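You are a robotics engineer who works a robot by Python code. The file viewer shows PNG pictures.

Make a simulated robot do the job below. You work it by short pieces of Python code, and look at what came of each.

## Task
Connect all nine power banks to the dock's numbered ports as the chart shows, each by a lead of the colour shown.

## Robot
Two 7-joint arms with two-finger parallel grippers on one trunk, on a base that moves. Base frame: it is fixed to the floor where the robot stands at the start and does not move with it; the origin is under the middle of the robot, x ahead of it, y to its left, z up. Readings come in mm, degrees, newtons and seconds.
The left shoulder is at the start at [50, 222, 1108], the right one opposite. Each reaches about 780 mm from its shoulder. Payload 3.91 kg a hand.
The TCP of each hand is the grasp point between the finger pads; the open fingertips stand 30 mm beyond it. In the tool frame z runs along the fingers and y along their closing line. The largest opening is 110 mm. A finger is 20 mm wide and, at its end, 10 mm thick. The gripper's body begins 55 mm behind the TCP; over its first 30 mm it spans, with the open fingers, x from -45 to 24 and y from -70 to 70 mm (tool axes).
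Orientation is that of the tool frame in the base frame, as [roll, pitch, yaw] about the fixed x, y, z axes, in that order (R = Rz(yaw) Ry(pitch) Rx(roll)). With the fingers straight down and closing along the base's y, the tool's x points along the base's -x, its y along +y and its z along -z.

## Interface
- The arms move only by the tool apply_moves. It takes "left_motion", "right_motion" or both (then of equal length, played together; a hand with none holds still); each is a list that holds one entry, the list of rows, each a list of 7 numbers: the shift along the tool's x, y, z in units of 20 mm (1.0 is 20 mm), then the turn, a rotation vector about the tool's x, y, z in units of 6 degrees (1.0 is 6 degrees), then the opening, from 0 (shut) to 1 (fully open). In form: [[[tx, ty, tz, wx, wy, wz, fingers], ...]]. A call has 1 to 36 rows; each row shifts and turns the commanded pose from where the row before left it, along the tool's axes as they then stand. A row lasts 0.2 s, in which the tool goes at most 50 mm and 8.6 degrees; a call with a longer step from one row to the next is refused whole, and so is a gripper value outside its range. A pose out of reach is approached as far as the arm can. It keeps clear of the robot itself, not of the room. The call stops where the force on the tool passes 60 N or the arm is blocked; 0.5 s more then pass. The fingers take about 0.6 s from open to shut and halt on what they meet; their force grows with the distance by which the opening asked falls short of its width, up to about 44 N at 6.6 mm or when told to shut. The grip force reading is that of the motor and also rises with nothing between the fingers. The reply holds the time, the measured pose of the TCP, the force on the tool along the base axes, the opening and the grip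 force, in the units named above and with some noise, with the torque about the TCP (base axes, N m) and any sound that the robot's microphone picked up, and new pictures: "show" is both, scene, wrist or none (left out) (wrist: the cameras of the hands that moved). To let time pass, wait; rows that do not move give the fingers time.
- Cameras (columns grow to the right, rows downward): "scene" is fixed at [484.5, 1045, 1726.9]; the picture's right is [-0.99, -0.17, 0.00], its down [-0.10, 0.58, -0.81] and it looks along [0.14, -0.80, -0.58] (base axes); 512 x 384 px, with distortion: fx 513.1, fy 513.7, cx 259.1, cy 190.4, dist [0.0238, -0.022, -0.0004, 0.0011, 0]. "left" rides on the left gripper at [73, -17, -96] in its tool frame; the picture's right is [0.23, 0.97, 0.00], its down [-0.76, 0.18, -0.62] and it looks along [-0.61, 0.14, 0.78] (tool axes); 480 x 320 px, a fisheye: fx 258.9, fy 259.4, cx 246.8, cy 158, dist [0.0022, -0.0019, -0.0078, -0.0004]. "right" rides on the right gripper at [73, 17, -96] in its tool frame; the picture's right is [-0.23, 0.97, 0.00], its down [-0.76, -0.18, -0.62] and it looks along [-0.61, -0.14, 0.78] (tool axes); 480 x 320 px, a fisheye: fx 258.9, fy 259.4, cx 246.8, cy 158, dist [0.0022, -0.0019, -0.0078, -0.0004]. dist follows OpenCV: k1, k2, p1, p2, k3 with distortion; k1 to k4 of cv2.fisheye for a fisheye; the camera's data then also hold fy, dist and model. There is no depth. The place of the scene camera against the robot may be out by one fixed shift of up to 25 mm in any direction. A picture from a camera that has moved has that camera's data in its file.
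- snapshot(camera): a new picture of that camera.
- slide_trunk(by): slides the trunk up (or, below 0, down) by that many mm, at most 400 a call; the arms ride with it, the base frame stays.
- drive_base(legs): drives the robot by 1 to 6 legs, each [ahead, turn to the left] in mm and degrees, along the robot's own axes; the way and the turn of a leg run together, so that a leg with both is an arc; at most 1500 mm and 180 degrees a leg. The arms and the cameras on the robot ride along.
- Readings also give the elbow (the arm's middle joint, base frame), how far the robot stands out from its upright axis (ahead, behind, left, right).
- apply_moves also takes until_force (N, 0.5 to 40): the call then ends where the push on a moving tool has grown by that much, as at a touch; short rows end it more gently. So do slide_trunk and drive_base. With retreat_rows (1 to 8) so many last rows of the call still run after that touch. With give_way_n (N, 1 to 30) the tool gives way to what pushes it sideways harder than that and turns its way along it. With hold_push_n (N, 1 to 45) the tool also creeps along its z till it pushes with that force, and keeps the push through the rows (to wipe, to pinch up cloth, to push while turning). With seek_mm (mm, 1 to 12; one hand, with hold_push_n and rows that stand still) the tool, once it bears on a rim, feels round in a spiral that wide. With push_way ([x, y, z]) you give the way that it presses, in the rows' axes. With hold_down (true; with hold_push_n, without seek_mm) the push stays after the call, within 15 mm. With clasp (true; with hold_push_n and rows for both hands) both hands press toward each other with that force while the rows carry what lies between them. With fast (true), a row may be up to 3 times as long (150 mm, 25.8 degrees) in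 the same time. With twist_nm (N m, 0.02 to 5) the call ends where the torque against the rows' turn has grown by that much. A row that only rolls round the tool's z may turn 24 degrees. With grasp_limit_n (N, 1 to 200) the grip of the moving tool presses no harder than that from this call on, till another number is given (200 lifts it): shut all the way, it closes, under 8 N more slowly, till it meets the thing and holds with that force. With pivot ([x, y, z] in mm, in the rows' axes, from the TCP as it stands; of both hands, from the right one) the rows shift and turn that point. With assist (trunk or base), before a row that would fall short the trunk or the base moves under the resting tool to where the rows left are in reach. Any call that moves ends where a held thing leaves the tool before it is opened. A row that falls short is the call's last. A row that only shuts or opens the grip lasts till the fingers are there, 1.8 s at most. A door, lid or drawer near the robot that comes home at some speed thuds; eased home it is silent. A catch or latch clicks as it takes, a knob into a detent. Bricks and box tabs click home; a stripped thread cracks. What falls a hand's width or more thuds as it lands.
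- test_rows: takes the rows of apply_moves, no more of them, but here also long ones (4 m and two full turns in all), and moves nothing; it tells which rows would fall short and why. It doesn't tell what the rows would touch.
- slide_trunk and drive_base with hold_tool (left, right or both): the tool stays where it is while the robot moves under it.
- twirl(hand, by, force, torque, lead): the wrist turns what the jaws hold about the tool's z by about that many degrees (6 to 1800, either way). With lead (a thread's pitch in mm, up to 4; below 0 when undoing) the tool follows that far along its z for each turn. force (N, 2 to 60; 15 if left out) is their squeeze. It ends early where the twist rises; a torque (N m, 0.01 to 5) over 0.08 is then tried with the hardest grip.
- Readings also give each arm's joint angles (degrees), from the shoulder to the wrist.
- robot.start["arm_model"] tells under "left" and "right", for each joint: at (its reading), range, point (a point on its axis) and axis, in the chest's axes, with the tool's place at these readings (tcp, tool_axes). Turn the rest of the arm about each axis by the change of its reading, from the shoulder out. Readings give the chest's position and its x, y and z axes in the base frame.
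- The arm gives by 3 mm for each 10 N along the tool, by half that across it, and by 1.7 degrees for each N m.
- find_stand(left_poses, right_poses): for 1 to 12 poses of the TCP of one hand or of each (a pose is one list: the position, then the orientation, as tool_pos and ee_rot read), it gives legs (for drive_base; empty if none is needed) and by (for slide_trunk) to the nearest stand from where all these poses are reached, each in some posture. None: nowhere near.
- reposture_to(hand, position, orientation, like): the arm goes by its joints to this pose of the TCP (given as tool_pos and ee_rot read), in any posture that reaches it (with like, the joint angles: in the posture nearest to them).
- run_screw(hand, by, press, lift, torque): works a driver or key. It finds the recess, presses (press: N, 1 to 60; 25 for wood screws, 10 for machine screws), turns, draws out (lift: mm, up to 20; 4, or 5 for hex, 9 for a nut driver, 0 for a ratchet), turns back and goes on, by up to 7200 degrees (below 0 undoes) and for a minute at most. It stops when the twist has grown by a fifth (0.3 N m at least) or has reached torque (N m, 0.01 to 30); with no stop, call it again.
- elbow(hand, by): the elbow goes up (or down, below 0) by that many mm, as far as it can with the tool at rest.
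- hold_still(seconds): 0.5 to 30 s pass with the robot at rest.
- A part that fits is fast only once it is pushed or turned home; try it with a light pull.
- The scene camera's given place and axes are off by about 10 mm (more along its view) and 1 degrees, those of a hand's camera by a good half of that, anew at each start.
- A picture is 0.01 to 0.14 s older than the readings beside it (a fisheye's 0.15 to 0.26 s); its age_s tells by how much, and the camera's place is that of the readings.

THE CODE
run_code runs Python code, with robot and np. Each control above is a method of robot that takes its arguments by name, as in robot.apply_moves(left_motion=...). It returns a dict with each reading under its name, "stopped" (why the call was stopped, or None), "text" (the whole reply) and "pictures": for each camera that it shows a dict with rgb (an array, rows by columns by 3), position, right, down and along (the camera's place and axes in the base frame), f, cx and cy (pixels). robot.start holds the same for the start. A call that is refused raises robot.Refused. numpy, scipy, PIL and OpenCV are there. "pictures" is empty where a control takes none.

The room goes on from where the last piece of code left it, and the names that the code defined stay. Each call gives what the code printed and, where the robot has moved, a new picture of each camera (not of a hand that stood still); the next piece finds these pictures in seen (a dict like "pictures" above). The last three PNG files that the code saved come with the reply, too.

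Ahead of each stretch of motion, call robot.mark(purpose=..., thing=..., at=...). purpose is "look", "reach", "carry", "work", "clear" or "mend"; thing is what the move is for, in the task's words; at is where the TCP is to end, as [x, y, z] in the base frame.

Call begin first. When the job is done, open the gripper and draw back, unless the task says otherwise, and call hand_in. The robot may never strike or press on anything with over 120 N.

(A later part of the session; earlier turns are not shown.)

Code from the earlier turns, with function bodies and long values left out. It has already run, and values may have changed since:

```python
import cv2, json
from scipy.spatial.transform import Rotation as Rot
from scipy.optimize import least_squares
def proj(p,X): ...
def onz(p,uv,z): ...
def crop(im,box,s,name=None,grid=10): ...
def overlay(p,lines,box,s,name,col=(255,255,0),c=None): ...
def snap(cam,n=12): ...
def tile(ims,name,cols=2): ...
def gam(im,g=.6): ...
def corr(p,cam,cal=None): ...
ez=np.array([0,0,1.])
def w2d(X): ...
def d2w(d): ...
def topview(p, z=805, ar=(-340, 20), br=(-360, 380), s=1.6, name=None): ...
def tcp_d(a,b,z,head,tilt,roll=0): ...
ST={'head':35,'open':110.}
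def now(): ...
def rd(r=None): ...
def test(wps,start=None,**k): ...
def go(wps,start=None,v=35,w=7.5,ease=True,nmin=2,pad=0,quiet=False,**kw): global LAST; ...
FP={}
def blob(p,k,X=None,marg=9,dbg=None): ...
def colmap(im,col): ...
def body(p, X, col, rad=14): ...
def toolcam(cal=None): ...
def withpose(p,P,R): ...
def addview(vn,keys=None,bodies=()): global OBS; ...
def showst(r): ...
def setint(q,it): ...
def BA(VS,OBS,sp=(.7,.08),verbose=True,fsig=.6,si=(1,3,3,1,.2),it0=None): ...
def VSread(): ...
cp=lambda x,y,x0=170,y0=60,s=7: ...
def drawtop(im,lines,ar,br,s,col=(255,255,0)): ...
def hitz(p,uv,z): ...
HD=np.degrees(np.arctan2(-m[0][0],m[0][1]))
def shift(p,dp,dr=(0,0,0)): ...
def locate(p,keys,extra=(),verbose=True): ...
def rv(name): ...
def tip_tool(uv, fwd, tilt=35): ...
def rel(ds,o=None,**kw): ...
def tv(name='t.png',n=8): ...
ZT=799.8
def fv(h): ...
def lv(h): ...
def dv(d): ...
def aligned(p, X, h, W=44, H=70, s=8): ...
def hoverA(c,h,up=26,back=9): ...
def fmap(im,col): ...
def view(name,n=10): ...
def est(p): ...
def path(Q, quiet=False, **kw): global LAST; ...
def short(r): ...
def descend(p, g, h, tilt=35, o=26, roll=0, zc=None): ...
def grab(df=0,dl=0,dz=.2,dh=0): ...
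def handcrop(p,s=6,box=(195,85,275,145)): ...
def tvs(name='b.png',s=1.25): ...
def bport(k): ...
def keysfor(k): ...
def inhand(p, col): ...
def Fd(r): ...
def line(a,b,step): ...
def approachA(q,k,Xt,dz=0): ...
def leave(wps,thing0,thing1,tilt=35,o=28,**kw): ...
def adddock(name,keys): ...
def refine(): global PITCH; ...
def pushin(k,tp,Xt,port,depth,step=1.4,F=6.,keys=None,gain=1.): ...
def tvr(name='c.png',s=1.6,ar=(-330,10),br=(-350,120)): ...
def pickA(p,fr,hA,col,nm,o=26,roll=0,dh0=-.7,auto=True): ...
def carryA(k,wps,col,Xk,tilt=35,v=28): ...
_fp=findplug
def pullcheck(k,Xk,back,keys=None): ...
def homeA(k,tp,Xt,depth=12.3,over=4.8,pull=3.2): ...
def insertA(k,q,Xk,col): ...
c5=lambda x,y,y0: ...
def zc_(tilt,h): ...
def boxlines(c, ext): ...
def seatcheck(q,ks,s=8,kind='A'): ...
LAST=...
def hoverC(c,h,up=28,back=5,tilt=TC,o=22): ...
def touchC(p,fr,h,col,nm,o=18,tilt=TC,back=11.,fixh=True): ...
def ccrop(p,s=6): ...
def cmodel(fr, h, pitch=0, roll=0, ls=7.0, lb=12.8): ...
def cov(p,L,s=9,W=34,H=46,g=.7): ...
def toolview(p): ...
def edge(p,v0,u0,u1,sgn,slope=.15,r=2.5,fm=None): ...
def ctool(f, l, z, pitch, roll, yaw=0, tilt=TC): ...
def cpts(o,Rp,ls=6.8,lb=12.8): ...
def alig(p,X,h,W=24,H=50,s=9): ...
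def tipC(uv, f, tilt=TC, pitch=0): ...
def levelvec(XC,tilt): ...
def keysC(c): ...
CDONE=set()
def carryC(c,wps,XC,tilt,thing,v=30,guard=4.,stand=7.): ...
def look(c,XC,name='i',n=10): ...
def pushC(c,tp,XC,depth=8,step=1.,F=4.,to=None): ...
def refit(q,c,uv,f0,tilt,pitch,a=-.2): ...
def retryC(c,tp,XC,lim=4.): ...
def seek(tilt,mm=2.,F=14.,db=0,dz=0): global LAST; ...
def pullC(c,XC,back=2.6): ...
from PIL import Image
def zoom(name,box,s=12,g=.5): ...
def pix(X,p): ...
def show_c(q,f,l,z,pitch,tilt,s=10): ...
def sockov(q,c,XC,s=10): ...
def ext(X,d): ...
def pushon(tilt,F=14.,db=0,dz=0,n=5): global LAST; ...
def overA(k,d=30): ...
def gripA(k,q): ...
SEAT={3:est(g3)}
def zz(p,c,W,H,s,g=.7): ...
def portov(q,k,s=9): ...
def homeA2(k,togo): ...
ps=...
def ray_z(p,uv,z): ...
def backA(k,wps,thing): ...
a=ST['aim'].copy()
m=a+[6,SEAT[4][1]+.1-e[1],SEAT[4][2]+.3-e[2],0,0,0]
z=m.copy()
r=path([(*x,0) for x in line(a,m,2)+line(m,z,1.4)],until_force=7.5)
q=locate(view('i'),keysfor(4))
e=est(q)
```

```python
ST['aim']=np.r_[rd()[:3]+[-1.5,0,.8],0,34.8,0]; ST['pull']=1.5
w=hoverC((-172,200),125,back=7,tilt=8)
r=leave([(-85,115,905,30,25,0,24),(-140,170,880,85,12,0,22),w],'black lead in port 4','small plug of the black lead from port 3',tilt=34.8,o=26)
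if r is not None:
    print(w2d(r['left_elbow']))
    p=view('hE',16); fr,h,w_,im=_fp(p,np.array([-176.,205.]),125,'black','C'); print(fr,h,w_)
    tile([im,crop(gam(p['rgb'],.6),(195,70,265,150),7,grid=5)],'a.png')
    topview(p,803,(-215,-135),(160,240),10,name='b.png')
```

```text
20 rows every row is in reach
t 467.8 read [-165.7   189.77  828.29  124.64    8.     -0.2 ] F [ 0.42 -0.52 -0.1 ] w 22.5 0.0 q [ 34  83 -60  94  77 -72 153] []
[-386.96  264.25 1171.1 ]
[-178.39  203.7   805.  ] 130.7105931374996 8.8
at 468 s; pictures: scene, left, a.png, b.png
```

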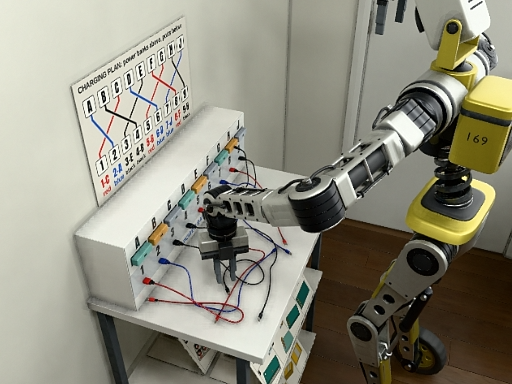

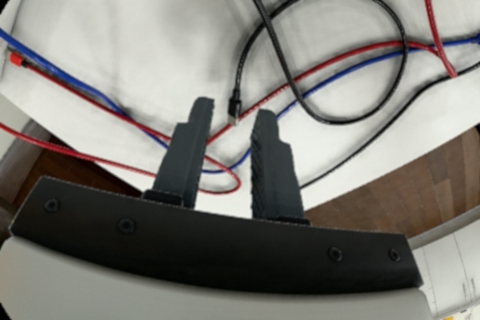

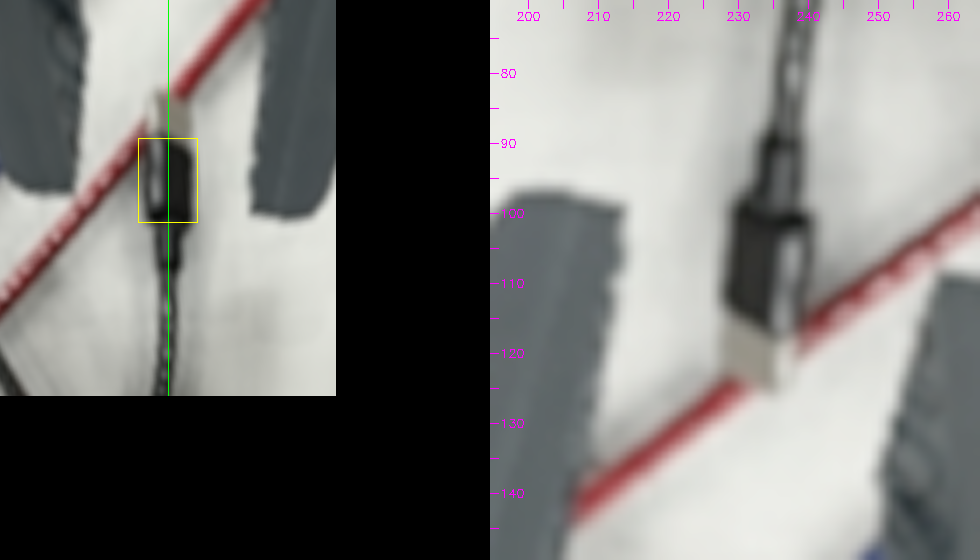

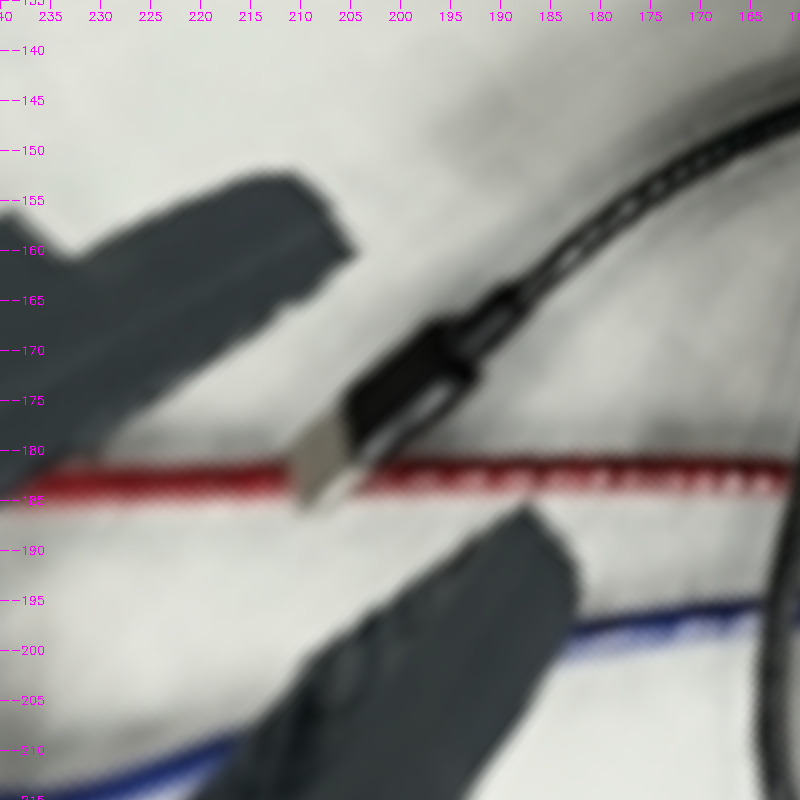

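```python
g=fr-10.2*fv(131)
G=(g[0],g[1],805,131,26,0,14)
for ro in (-90,90):
    test([G,(g[0],g[1],830,128,26,0,0),(-190,170,890,90,26,ro*.15,0),(-170,80,930,40,26,ro*.55,0),(-100,10,944,8,26,ro*.95,0),(-45,0,944,0,26,ro,0),(-26,0,944,0,26,ro,0)],start=ST['aim'])
```

```text
28 rows every row is in reach
28 rows left hand would fall short: row 25 (row 25: joint 3, 6 at its end (1 is at the shoulder); short by 8.0 mm and 4.0 degrees; another posture of the arm reaches the last pose; with assist the robot looks for a place from which the rows are in reach)
at 468 s; pictures: scene
```

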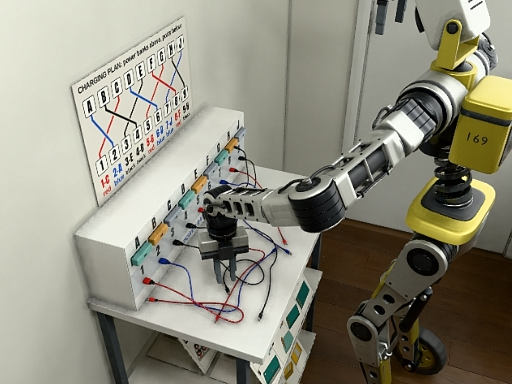

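```python
h=131.; TH=26.
r=descend(p,fr-10.6*fv(h),h,tilt=TH,o=15)
p2=view('tE',16); e=est(p2); print(e)
tile([crop(gam(p2['rgb'],.6),(205,90,260,155),11,grid=5),topview(p2,805,(-215,-135),(160,240),9)],'a.png')
```

```text
t 470.5 read [-170.22  197.73  804.58  130.77   26.2    -0.  ] F [-0.19  0.88  0.7 ] w 15.5 0.1 q [ 39  68 -62  82  66 -92 160] ['stopped in row 11 (left hand): the force on the tool changed by as much as was asked; the ']
[-170.35  196.8   804.68  130.73   26.17   -0.05]
at 471 s; pictures: scene, left, a.png
```

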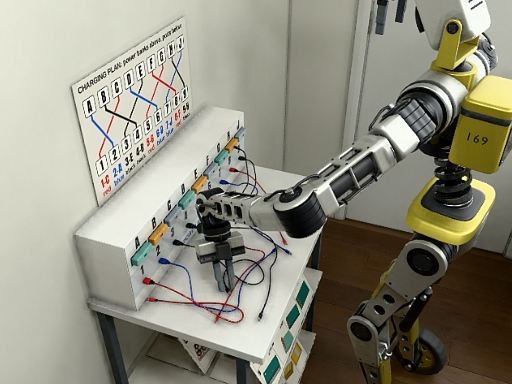

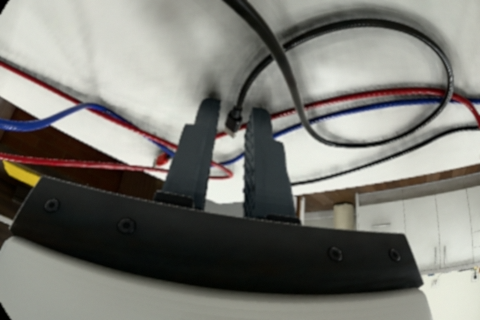

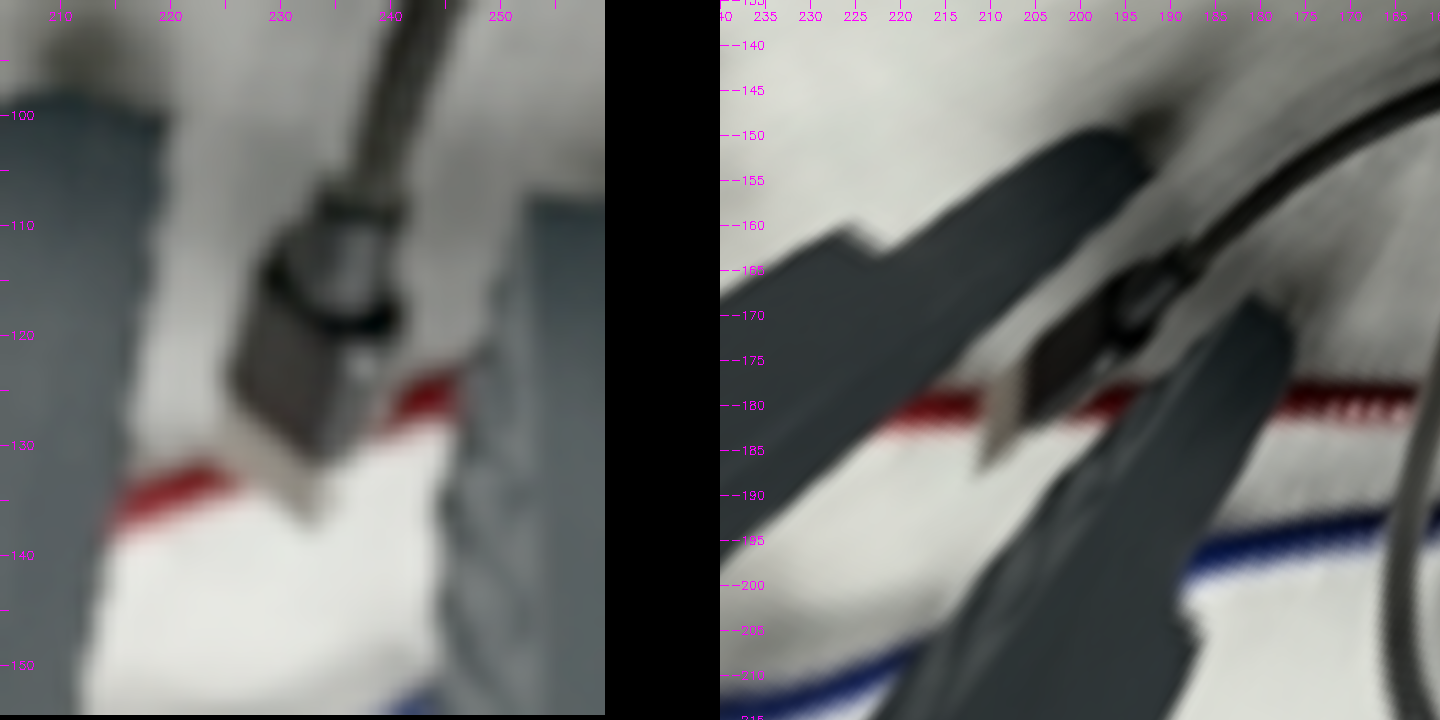

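```python
def cframe(x):
    f_=dv(fv(x[3]));l=dv(lv(x[3])); Rm=Rot.from_rotvec(l*np.radians(x[4])).as_matrix()@Rot.from_rotvec(f_*np.radians(x[5])).as_matrix()
    return d2w(x[:3]),np.c_[Rm@f_,Rm@l,Rm@ez]
def cfull(x,ls=6.9,lb=12.8):
    o,R=cframe(x); W=lambda *v:o+R@np.array(v,float); L=[]
    def rc(x0,x1,w,z):
        c=[W(x0,w,z),W(x1,w,z),W(x1,-w,z),W(x0,-w,z)]; return [(c[i],c[(i+1)%4]) for i in range(4)]
    def ring(x0,w,hh,r,n=5):
        pts=[]
        for sy,sz,a0 in [(1,1,0),(-1,1,90),(-1,-1,180),(1,-1,270)]:
            for t in np.radians(a0+np.linspace(0,90,n)): pts.append(W(x0,sy*(w-r)+r*np.cos(t),sz*(hh-r)+r*np.sin(t)))
        return [(pts[i],pts[(i+1)%len(pts)]) for i in range(len(pts))]
    return ring(ls,4.15,1.2,1.1)+ring(0,4.8,2.6,1.6)+ring(-lb,4.8,2.6,1.6)+ring(-lb-7.5,2.2,2.2,2.19)
def cshow(p,x,s=11,W=40,H=56,g=.6):
    L=cfull(x); c=proj(p,d2w(x[:3])-7*dv(fv(x[3])))[0]; x0=int(c[0]-W/2);y0=int(c[1]-H/2); box=(x0,y0,x0+W,y0+H)
    im=crop(gam(p['rgb'],g),box,s,grid=5); return [im.copy(),overlay(p,L,np.array(box),s,None,c=im)]
def cfit(obs,x0,zs=(804.6,1.0)):
    # obs: list of (view, [(plug point, pixel)])
    def res(y):
        o,R=cframe(y[:6]); out=[]
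        for i,(p_,pts) in enumerate(obs):
            sh=y[6+3*(i-1):9+3*(i-1)] if i else np.zeros(3)
            for X,uv in pts: out+=list((proj(p_,o+R@np.array(X,float)+sh)[0]-uv)/.6)
            if i: out+=list(sh/.8)
        return np.r_[out,(y[2]-zs[0])/zs[1]]
    s=least_squares(res,np.r_[x0,np.zeros(3*(len(obs)-1))],loss='soft_l1'); print('fit',s.x,'cost',s.cost); return s.x[:6]
oT=[((6.9,3.9,.8),(233.3,137.0)),((6.9,-3.9,.8),(224.2,130)),((0,-4.1,2.3),(225.2,124.8)),((0,3.6,2.55),(233.2,131.7)),((-12.8,-4.4,2),(228.3,114)),((-20.3,0,0),(237.7,108.5))]
oH=[((6.9,3.9,.8),(235.5,125)),((6.9,-3.9,.8),(228,120.5)),((0,-4.1,2.3),(228.2,113.7)),((0,3.6,2.55),(234.8,117.8)),((-20.3,0,0),(236.3,90))]
x=cfit([(p2,oT),(p,oH)],np.r_[fr[:2],804.6,131,0,48])
print('front ahead',(x[:3]-e[:3])@fv(e[3]),'left',(x[:3]-e[:3])@lv(e[3]))
tile(cshow(p2,x)+cshow(p,x),'a.png',4)
```

```text
fit [-178.23  204.15  804.23  130.22    1.58   34.62    0.08   -0.65   -0.89] cost 12.316195619262286
front ahead 10.712120440041089 left 1.1714248656703767
at 471 s; pictures: a.png
```

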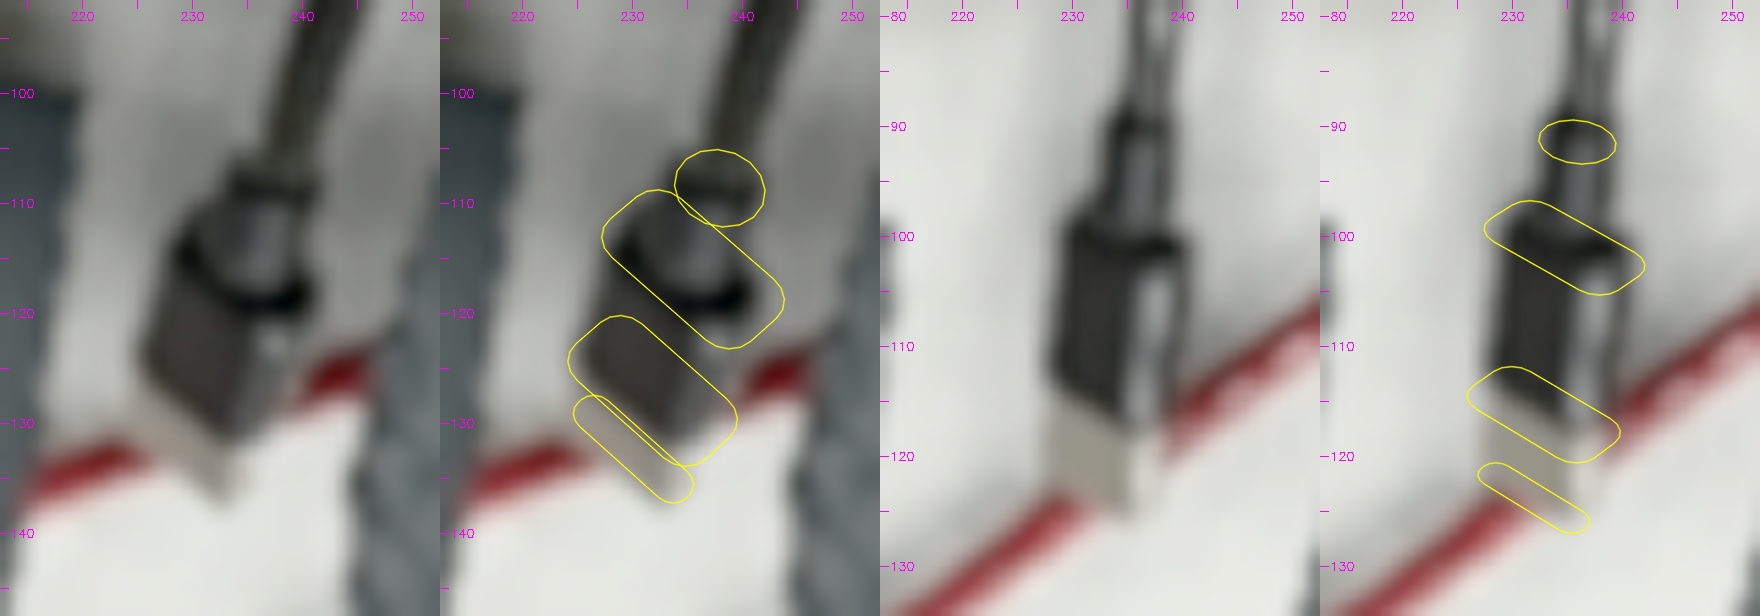

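```python
r=grab(0,.9,.1)
q=view('gE',16); e=est(q); print(e)
xe=np.r_[e[:3]+10.7*fv(e[3]),e[3],1.5,90]; xe[2]=804.8
tile(cshow(q,xe),'a.png')
```

```text
t 471.5 read [-172.15  196.93  804.48  130.73   26.2    -0.09] F [0.45 0.3  0.1 ] w 9.4 44.0 q [ 38  68 -62  82  66 -92 161] []
[-171.33  196.43  804.42  130.72   26.18   -0.07]
at 472 s; pictures: scene, left, a.png
```

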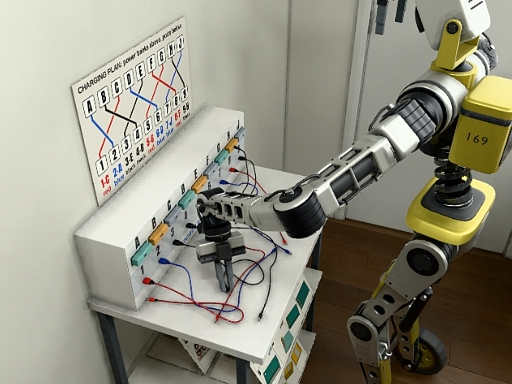

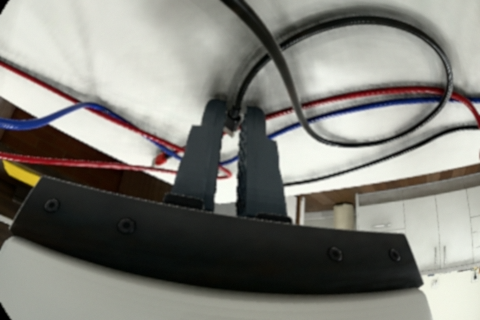

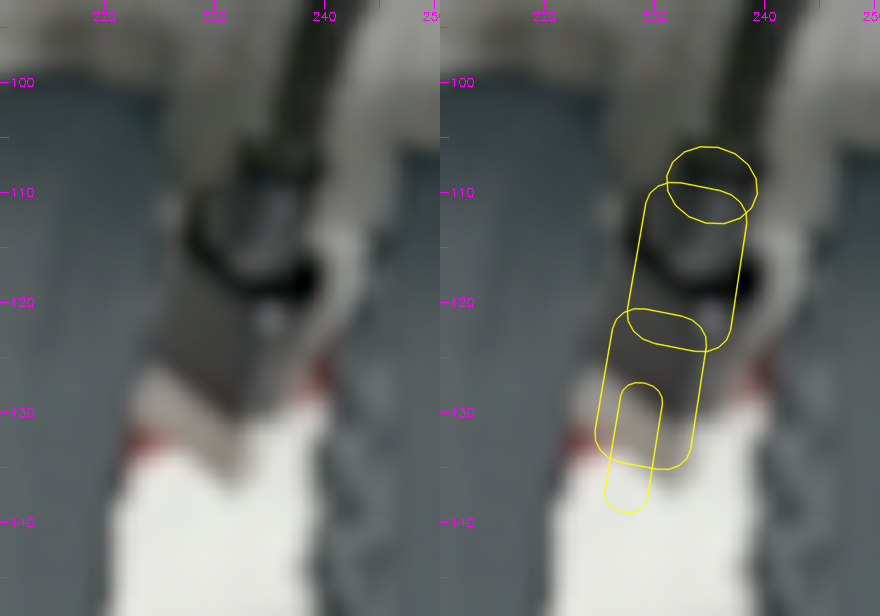

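```python
def zt_(t): return ZT+.4+9.6*np.sin(np.radians(t))
def flatten(h,t0,t1,lim=6.,F=9.):
    a=ST['aim'].copy(); Q=[]; ts=np.linspace(t0,t1,max(3,int(abs(t0-t1)/3.5)+1))[1:]
    for t in ts:
        x=a.copy(); x[:3]+=10*(np.cos(np.radians(t))-np.cos(np.radians(t0)))*fv(h); x[2]+=zt_(t)-zt_(t0); x[4]=t; Q.append((*x,0))
    r=path(Q+[Q[-1]]*2,grasp_limit_n=lim,hold_push_n=F); return r
a=ST['aim'].copy()
robot.mark(purpose='mend',thing='small plug of the black lead from port 3, wedged at a slant: press it flat in the grip',at=tcp_d(-150,208,801,120,4)[0].round().tolist())
r=go([(a[0]+4,a[1]+1,a[2]+5,128,26,0,0),(-152,207,a[2]+4,120,26,0,0),(-150,208,a[2]+.3,120,26,0,0)],start=a,v=12,quiet=True); short(r)
r=flatten(120,26,5)
q=view('fE',16); e=est(q); print(e)
xe=np.r_[e[:3]+10.7*fv(e[3]),e[3],0,0]; xe[2]=802.6
tile(cshow(q,xe),'a.png')
```

```text
t 472.7 read [-149.84  207.65  804.66  119.97   26.1     0.  ] F [-0.71 -0.05  0.4 ] w 9.4 44.2 q [ 40  67 -63  80  61 -90 150] []
t 474.5 read [-150.71  210.6   800.41  119.65    5.     -0.2 ] F [-1.08 -1.15  9.2 ] w 9.0 3.5 q [ 30  80 -59  85  79 -65 141] []
[-150.65  209.72  800.23  119.61    4.96   -0.2 ]
at 475 s; pictures: scene, left, a.png
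```

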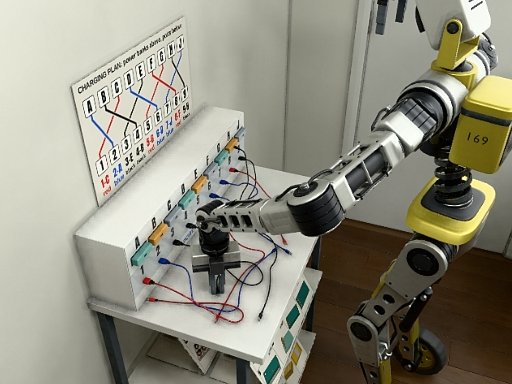

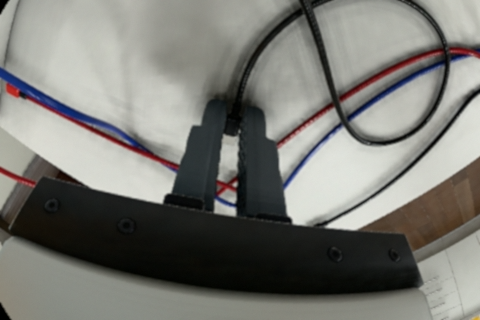

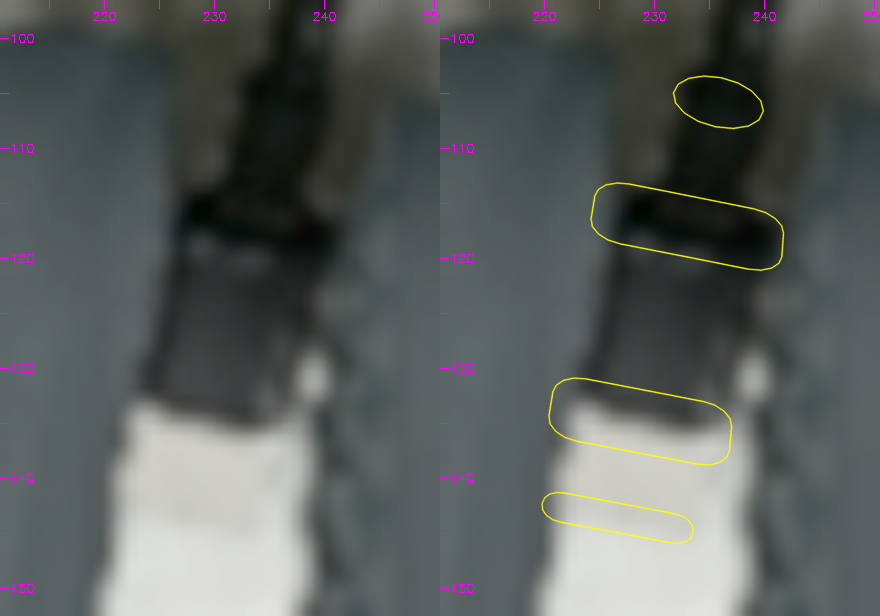

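```python
ST['aim']=np.r_[rd()[:3],119.8,5,0]
a=ST['aim'].copy(); b=a.copy(); b[2]+=3.5
r=path([(*a,0),(*a,0),(*b,0)],grasp_limit_n=200.)
q=view('gE',16); print(est(q))
a_,b_,P=show_c(q,10.0,0,1.9,0,5); tile([a_,b_],'a.png')
```

```text
t 475.5 read [-150.62  209.48  800.91  119.56    5.     -0.1 ] F [0.8  0.58 0.7 ] w 8.5 44.2 q [ 30  80 -59  86  79 -65 142] []
[-151.02  209.05  800.46  119.54    4.94   -0.09]
{'tip': array([226.8, 143.4]), 'front': array([228.8, 135.9]), 'rear': array([232.8, 119.4]), 'rel': array([236.3, 103.2]), 'tipc': array([227. , 142.1])}
at 476 s; pictures: scene, a.png
```

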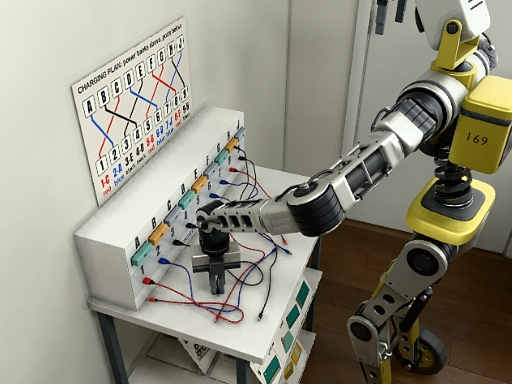

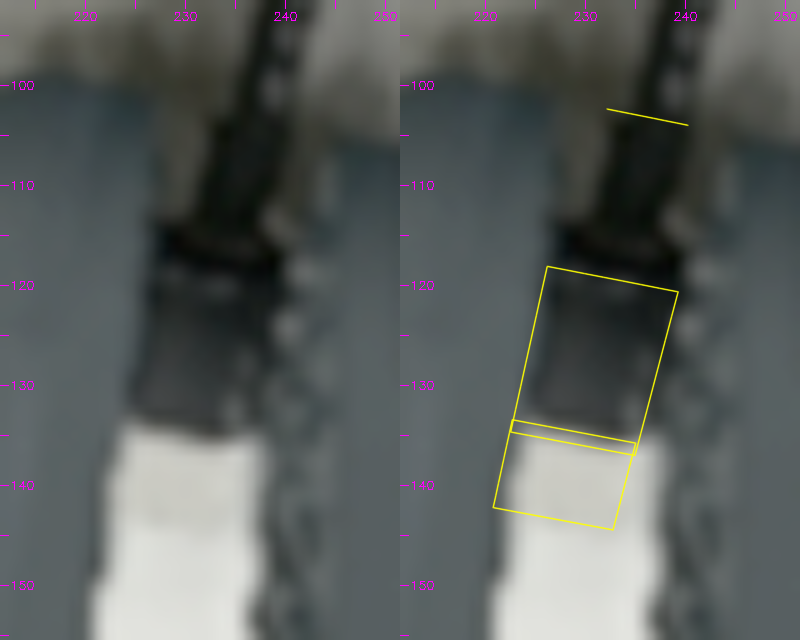

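```python
o,Rp=ctool(9.95,0,1.9,0,0,0,5); XC0=cpts(o,Rp)['tipc']; XC=ext(XC0,1.3); print(levelvec(XC,5))
a=ST['aim']
q=carryC('E',[(a[0]-3,a[1]-3,830,116,5,0,0),(-175,160,885,85,5,0,0),(-165,80,920,42,5,0,0),(-112,18,938,10,5,0,0)],XC,5,'black lead from port 3')
if q is not None:
    tp=w2d(q['P']+q['R']@XC)-FP['cE']; print(tp); tvs('b.png',s=1.6)
    tile(sockov(q,'E',XC)+[cv2.resize(gam(q['rgb'],.7),(900,600))],'a.png',3)
```

```text
[17.6   0.07  0.92]
21 rows every row is in reach
t 489.9 read [-42.75  -1.02 939.02   0.28   5.1    0.1 ] F [-0.68 -0.15  0.  ] w 8.5 44.3 q [ 57  55 -53  89  68 -95  42] []
refine cost 52.1 n 350 pitch 72.078 rot [-0.02  0.03  0.17]
{'cA': [-16.1, 0.3, 944.1], 'cB': [-16.5, -0.4, 944.4], 'cC': [-16.3, 0.0, 944.5], 'cD': [-16.2, 0.2, 944.5], 'cE': [-16.3, 0.7, 944.2], 'cF': [-16.1, 0.3, 944.4], 'cG': [-16.2, 0.3, 944.4], 'cJ': [-16.4, 0.1, 944.5], 'lA': [-0.0, 0.6, 975.4], 'lB': [-0.0, 0.4, 976.4], 'lD': [0.0, 0.7, 976.7], 'n1': [0.3, -0.6, 892.3], 'n2': [0.3, -0.1, 891.7], 'n3': [0.4, -0.4, 891.6], 'n4': [0.3, -0.5, 891.8], 'n5': [0.3, 0.5, 891.9], 'n6': [0.3, 1.0, 891.2], 'n7': [0.5, 0.6, 893.4], 'n8': [0.2, 0.5, 891.5], 'n9': [0.2, -0.2, 891.6]}
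locate ['n3', 'cC', 'n4', 'cD', 'n6', 'cF', 'n7', 'cG'] dp [0.36 2.55 0.39] [ 0.03 -0.02  0.13] res [ 0.07  0.04  0.05 -0.05  0.04  0.03 -0.02 -0.01 -0.22  0.09 -0.05  0.04  0.23 -0.02  0.05 -0.02]
true [-42.57   0.77 939.97   0.4    5.09   0.06] tip [-24.97   0.97 940.92] socket [-16.33   0.66 944.24]
[-8.65  0.31 -3.32]
at 490 s; pictures: scene, left, b.png
```

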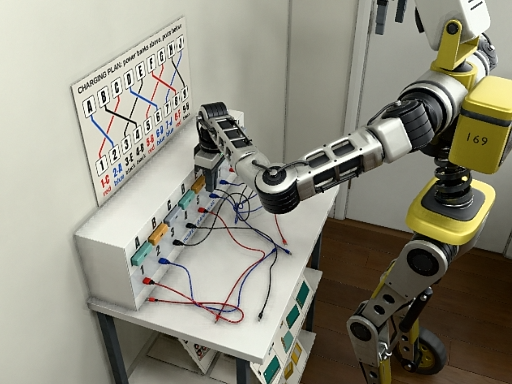

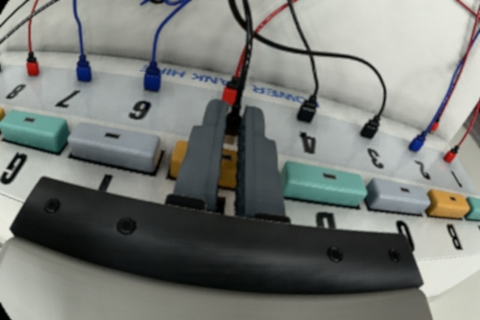

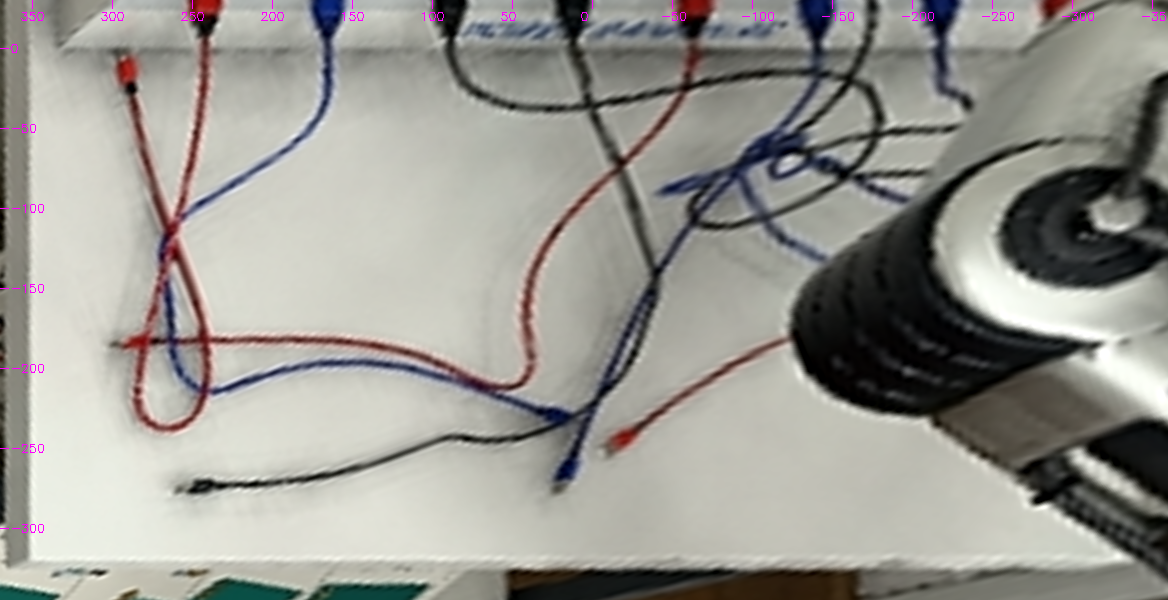

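```python
def nearC(c,tp,XC,gap=3.2):
    a0=ST['aim'].copy(); m=a0.copy(); m[1]-=tp[1]; m[2]-=tp[2]; m[0]+=max(0,-tp[0]-gap)
    path([(*x,0) for x in line(a0,m,2.5)+[m]],quiet=True); return look(c,XC)
def plugC(c,tp,XC,tilt,thing):
    robot.mark(purpose='work',thing='%s: press its small plug into bank %s'%(thing,c),at=tcp_d(*(ST['aim']+[15,0,0,0,0,0]))[0].round().tolist())
    if max(abs(tp[1]),abs(tp[2]))>.5: q1,tp=nearC(c,tp,XC)
    q2,tp2,r=pushC(c,tp,XC,depth=5,F=5.5)
    if tp2[0]>1.0:
        F=Fd(r); r=pushon(tilt,14.,db=float(np.clip(F[1]*.15,-.5,.5)),dz=float(np.clip(F[2]*.25,-1,1)))
        q2,tp2=look(c,XC)
    return q2,tp2,r
q2,tp2,r=plugC('E',tp,XC,5,'black lead from port 3'); tile(sockov(q2,'E',XC),'a.png')
```

```text
tip rel socket [-3.88 -0.68 -0.71] hand [0.36 5.13 0.07]
t 493.0 read [-32.29  -1.42 942.41   0.08   4.8    0.1 ] F [-0.33 -0.38  0.6 ] w 8.5 44.2 q [ 59  53 -53  86  68 -96  40] ['stopped in row 8 (left hand): the force on the tool changed by as much as was asked; the c']
tip rel socket [ 1.51 -0.66 -0.02] hand [0.35 4.74 0.09]
t 494.5 read [-28.73  -1.08 943.79   0.09   4.5    0.2 ] F [-9.41 -0.48  2.3 ] w 8.5 43.7 q [ 59  52 -53  84  68 -96  39] []
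tip rel socket [ 4.24 -0.42  0.03] hand [0.1  4.45 0.06]
at 495 s; pictures: scene, left, a.png
```

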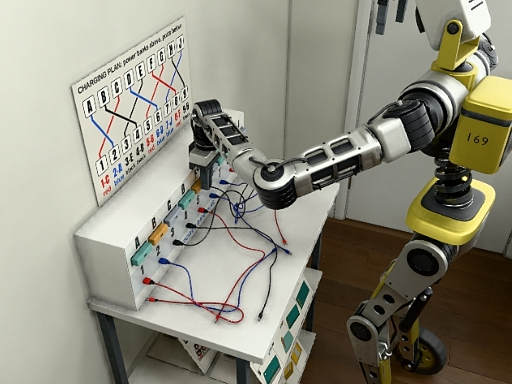

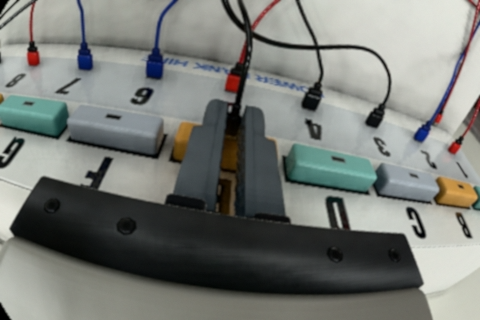

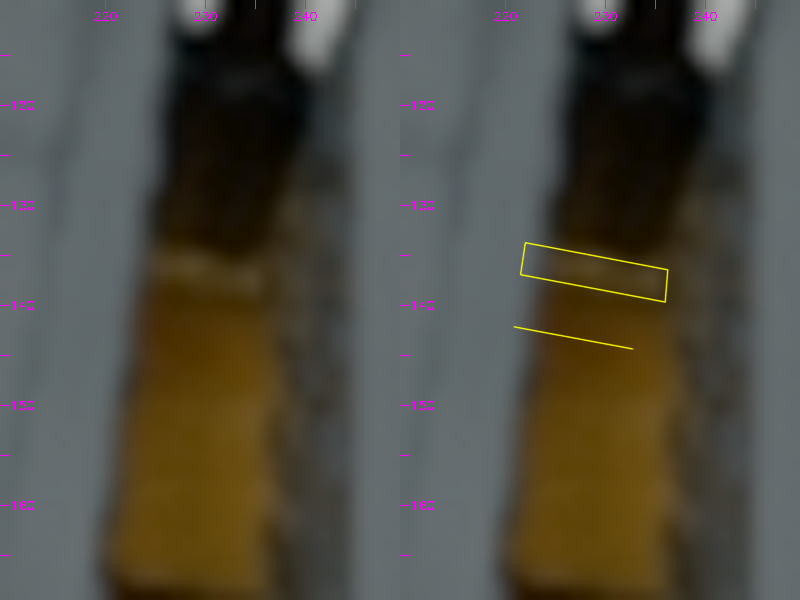

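```python
r=pushon(5,15.,dz=.3,n=5); q2,tp2=look('E',XC); tile(sockov(q2,'E',XC),'a.png')
```

```text
t 495.9 read [-27.14  -1.56 942.27  -0.11   4.     0.3 ] F [-14.71  -0.08   1.  ] w 8.5 44.8 q [ 60  52 -53  83  68 -96  38] ['heard: snap']
tip rel socket [ 7.14 -0.51 -0.24] hand [0.12 4.02 0.13]
at 496 s; pictures: scene, a.png
```

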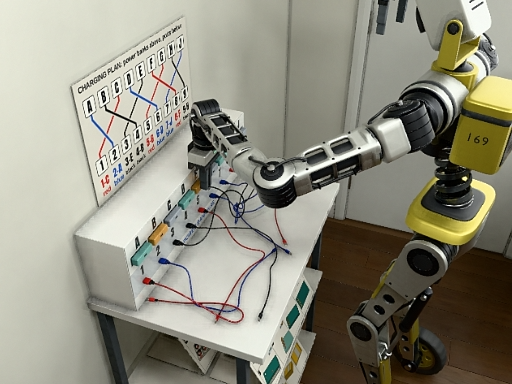

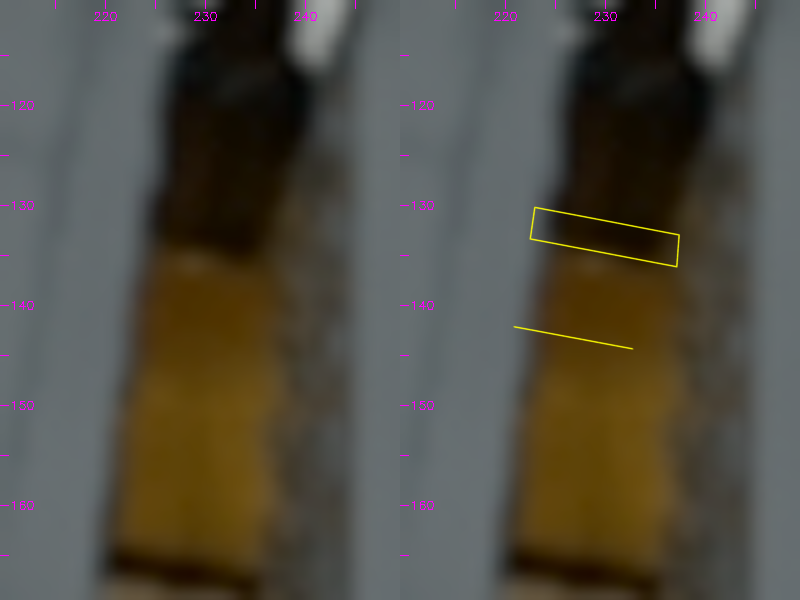

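```python
def checkC(c,XC,tilt):
    F=-Fd(LAST)[0]; q5,tp5=pullC(c,XC,back=(F+3.4)/2.37); Fp=Fd(LAST)
    ST['aim']=np.r_[rd()[:3]-np.array([Fp[0]/2.4,Fp[1]/3,Fp[2]/3]),0,tilt,0]; ST['pull']=max(0,Fp[0]/2.4)
    ok=tp5[0]>5.4
    if ok: CDONE.add(c)
    return ok
if checkC('E',XC,5):
    w=hoverC((-275,247),95,back=7,tilt=5)
    r=leave([(-90,55,985,15,5,0,22),(-200,170,930,60,5,0,22),(-262,228,860,90,5,0,22),w],'black lead in bank E','small plug of the black lead from port 4',tilt=5,o=20)
    if r is not None:
        p=view('hB',16); fr,h,w_,im=_fp(p,np.array([-275.5,253.]),95,'black','C'); print(fr,h,w_)
        tile([im,crop(gam(p['rgb'],.6),(195,70,265,150),7,grid=5)],'a.png')
        tvs('b.png',s=1.6)
```

```text
t 497.5 read [-26.73  -1.83 942.13  -0.02   5.3    0.1 ] F [ 5.76  1.74 -0.2 ] w 8.5 44.3 q [ 59  53 -53  85  67 -95  40] []
tip rel socket [ 7.18 -0.5  -0.13] hand [0.13 5.31 0.05]
16 rows every row is in reach
t 501.8 read [-275.58  237.5   830.71   94.87    4.9     0.  ] F [-0.37 -0.18 -0.7 ] w 22.4 0.0 q [ 30 105 -79 111  79 -44 125] []
[-279.03  253.26  805.  ] 95.47744341660393 8.8
at 502 s; pictures: scene, left, a.png, b.png
```

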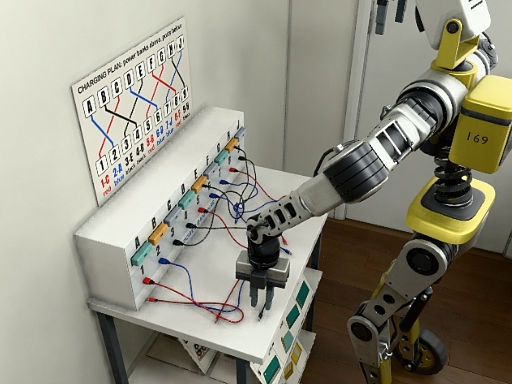

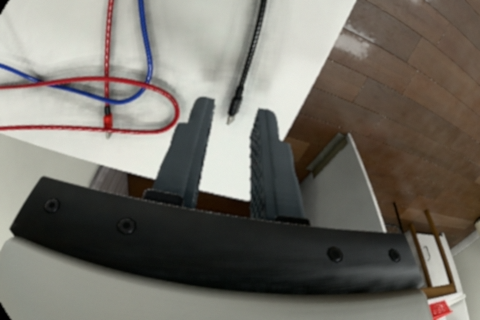

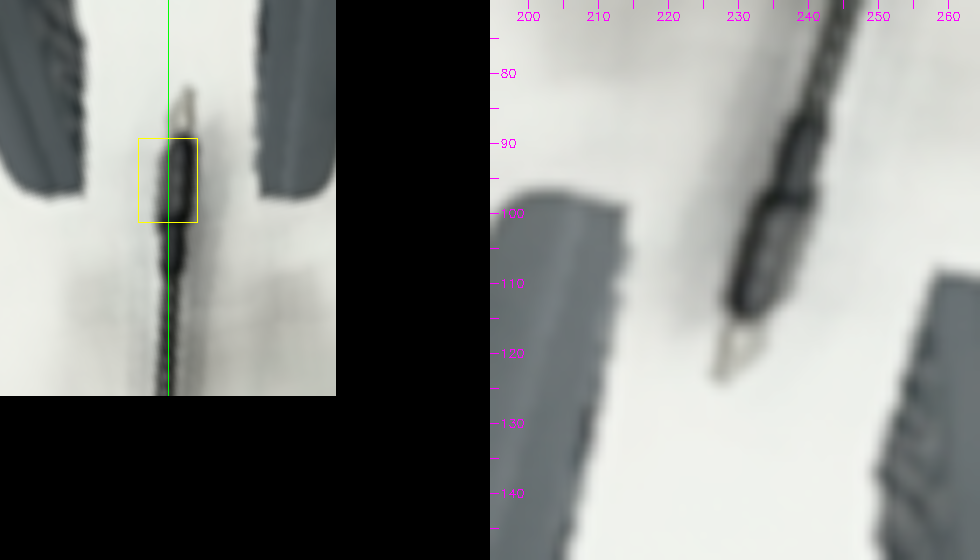

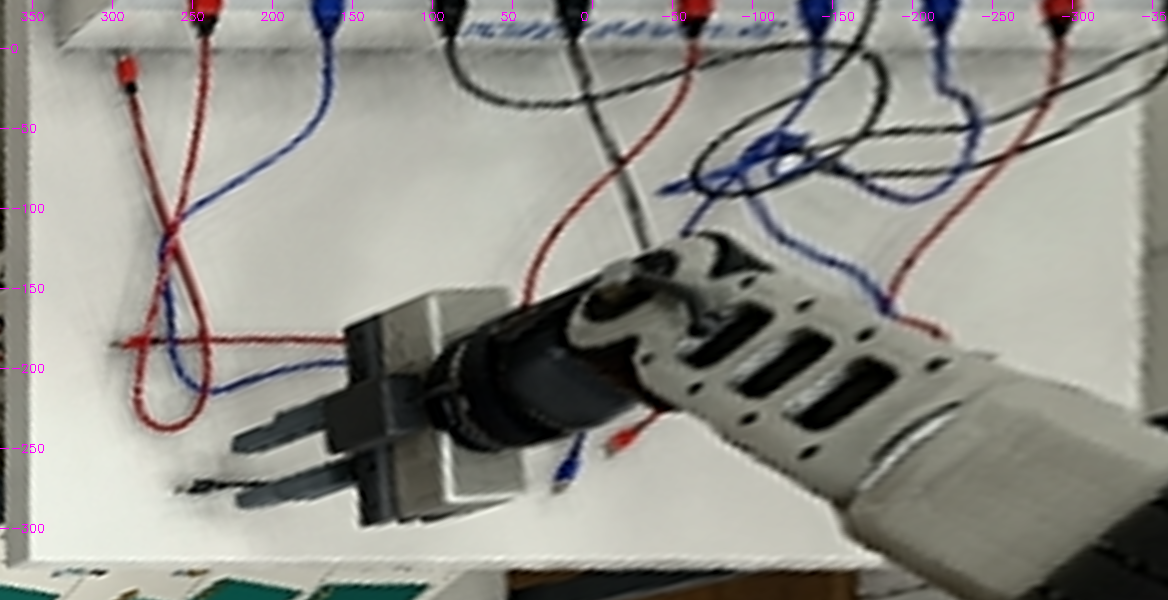

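```python
oH=[((6.9,-4.0,0),(227.6,123.8)),((6.9,4.0,.6),(233.5,119)),((0,-4.7,0),(230.3,115.2)),((-20.3,0,0),(239.8,87))]
x=cfit([(p,oH)],np.r_[-277.5,251,805,92,0,-72],zs=(805,.3)); ims=cshow(p,x)
h=float(np.clip(x[3],89,96)); g=x[:3]-10.6*fv(h)
t=test([(g[0],g[1],805,h,26,0,14),(g[0],g[1],830,h,26,0,0),(-250,250,885,70,26,-15,0),(-185,245,925,32,26,-55,0),(-100,220,944,6,26,-86,0),(-45,216,944,0,26,-90,0),(-26,216,944,0,26,-90,0)],start=ST['aim'])
if 'every row' in t['text']:
    r=descend(p,g,h,tilt=26,o=16)
    p2=view('tB',16); e=est(p2); print(e)
    ims+=cshow(p2,x)
tile(ims,'a.png',4)
```

```text
fit [-277.27  251.69  804.98   93.05   -1.44  -68.52] cost 1.3215069663866523
24 rows left hand would fall short: row 22, 23, 24 (row 22: the arm is stretched; short by 16.0 mm and 2.0 degrees; the last pose is in reach with the trunk moved by -150.0 mm; with assist the robot looks for a place from which the rows are in reach)
at 502 s; pictures: scene, a.png
```

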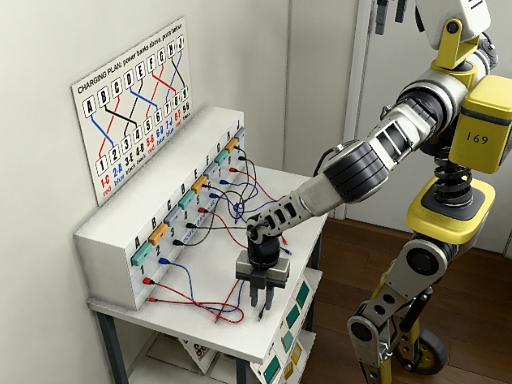

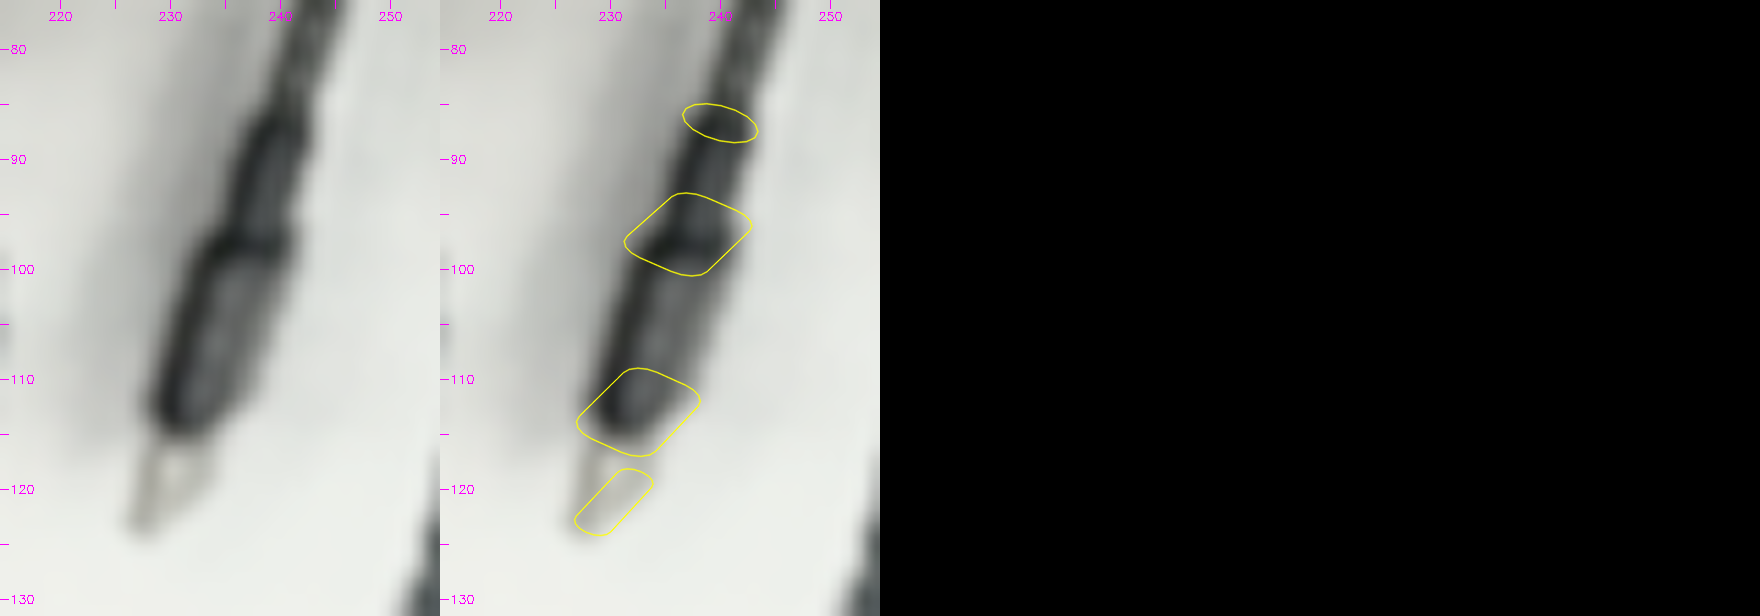

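```python
for T in (29,31,33):
    test([(g[0],g[1],805,h,T,0,14),(g[0],g[1],830,h,T,0,0),(-245,255,885,70,T,-15,0),(-180,248,925,32,T,-55,0),(-100,220,944,6,T,-86,0),(-45,216,944,0,T,-90,0),(-21,218,944,0,T,-90,0)],start=ST['aim'])
```

```text
25 rows left hand would fall short: row 23, 24, 25 (row 23: the arm is stretched; short by 11.0 mm and 2.0 degrees; the last pose is in reach with the trunk moved by -100.0 mm; with assist the robot looks for a place from which the rows are in reach)
25 rows left hand would fall short: row 23, 24, 25 (row 23: the arm is stretched; short by 4.0 mm and 1.0 degrees; the last pose is in reach with the trunk moved by -100.0 mm; with assist the robot looks for a place from which the rows are in reach)
25 rows left hand would fall short: row 24, 25 (row 24: the arm is stretched; short by 19.0 mm and 1.0 degrees; the last pose is in reach with the trunk moved by -100.0 mm; with assist the robot looks for a place from which the rows are in reach)
at 502 s; pictures: scene
```

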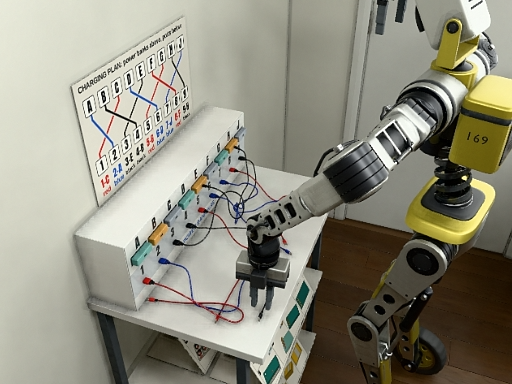

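```python
print([l for l in robot.start['text'].split('\n') if 'stands' in l or 'trunk' in l or 'chest pos' in l])
print([l for l in LAST['text'].split('\n') if 'stands' in l or 'trunk' in l or 'chest pos' in l or 'robot x' in l])
print('axis',w2d([180.4,-97.7,0]),'HD',HD,'right tcp',w2d(LAST['right_tool_pos']) if 'right_tool_pos' in LAST else list(LAST.keys()))
print('right elbow',w2d(LAST['right_elbow']))
```

```text
['trunk travel left (down, up): [-350.0, 132.0]', 'stands out: [423.0, 293.0, 406.0, 436.0]', 'chest position: [-0.4, 0.1, 1108.6]']
['trunk travel left (down, up): [-455.0, 28.0]', 'robot x, y, heading: [180.4, -97.7, -27.6]', 'stands out: [318.0, 293.0, 568.0, 437.0]', 'chest position: [183.4, -95.9, 1214.9]']
axis [-614.15 -210.25    0.  ] HD -12.071605302172996 right tcp [-396.61 -385.43 1320.5 ]
right elbow [-466.   -630.46 1377.  ]
at 502 s; pictures: none, as the robot has not moved
```

```python
ps=corr(snap('scene',8),'scene')
def rayof(p,uv):
    f=lambda z: hitz(p,uv,z)
    A=np.array(f(0.)).ravel();B=np.array(f(500.)).ravel(); return A,B
im=crop(gam(ps['rgb'],.8),(270,220,470,384),6,grid=10); Image.fromarray(im).save('a.png')
```

```text
at 502 s; pictures: a.png
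```

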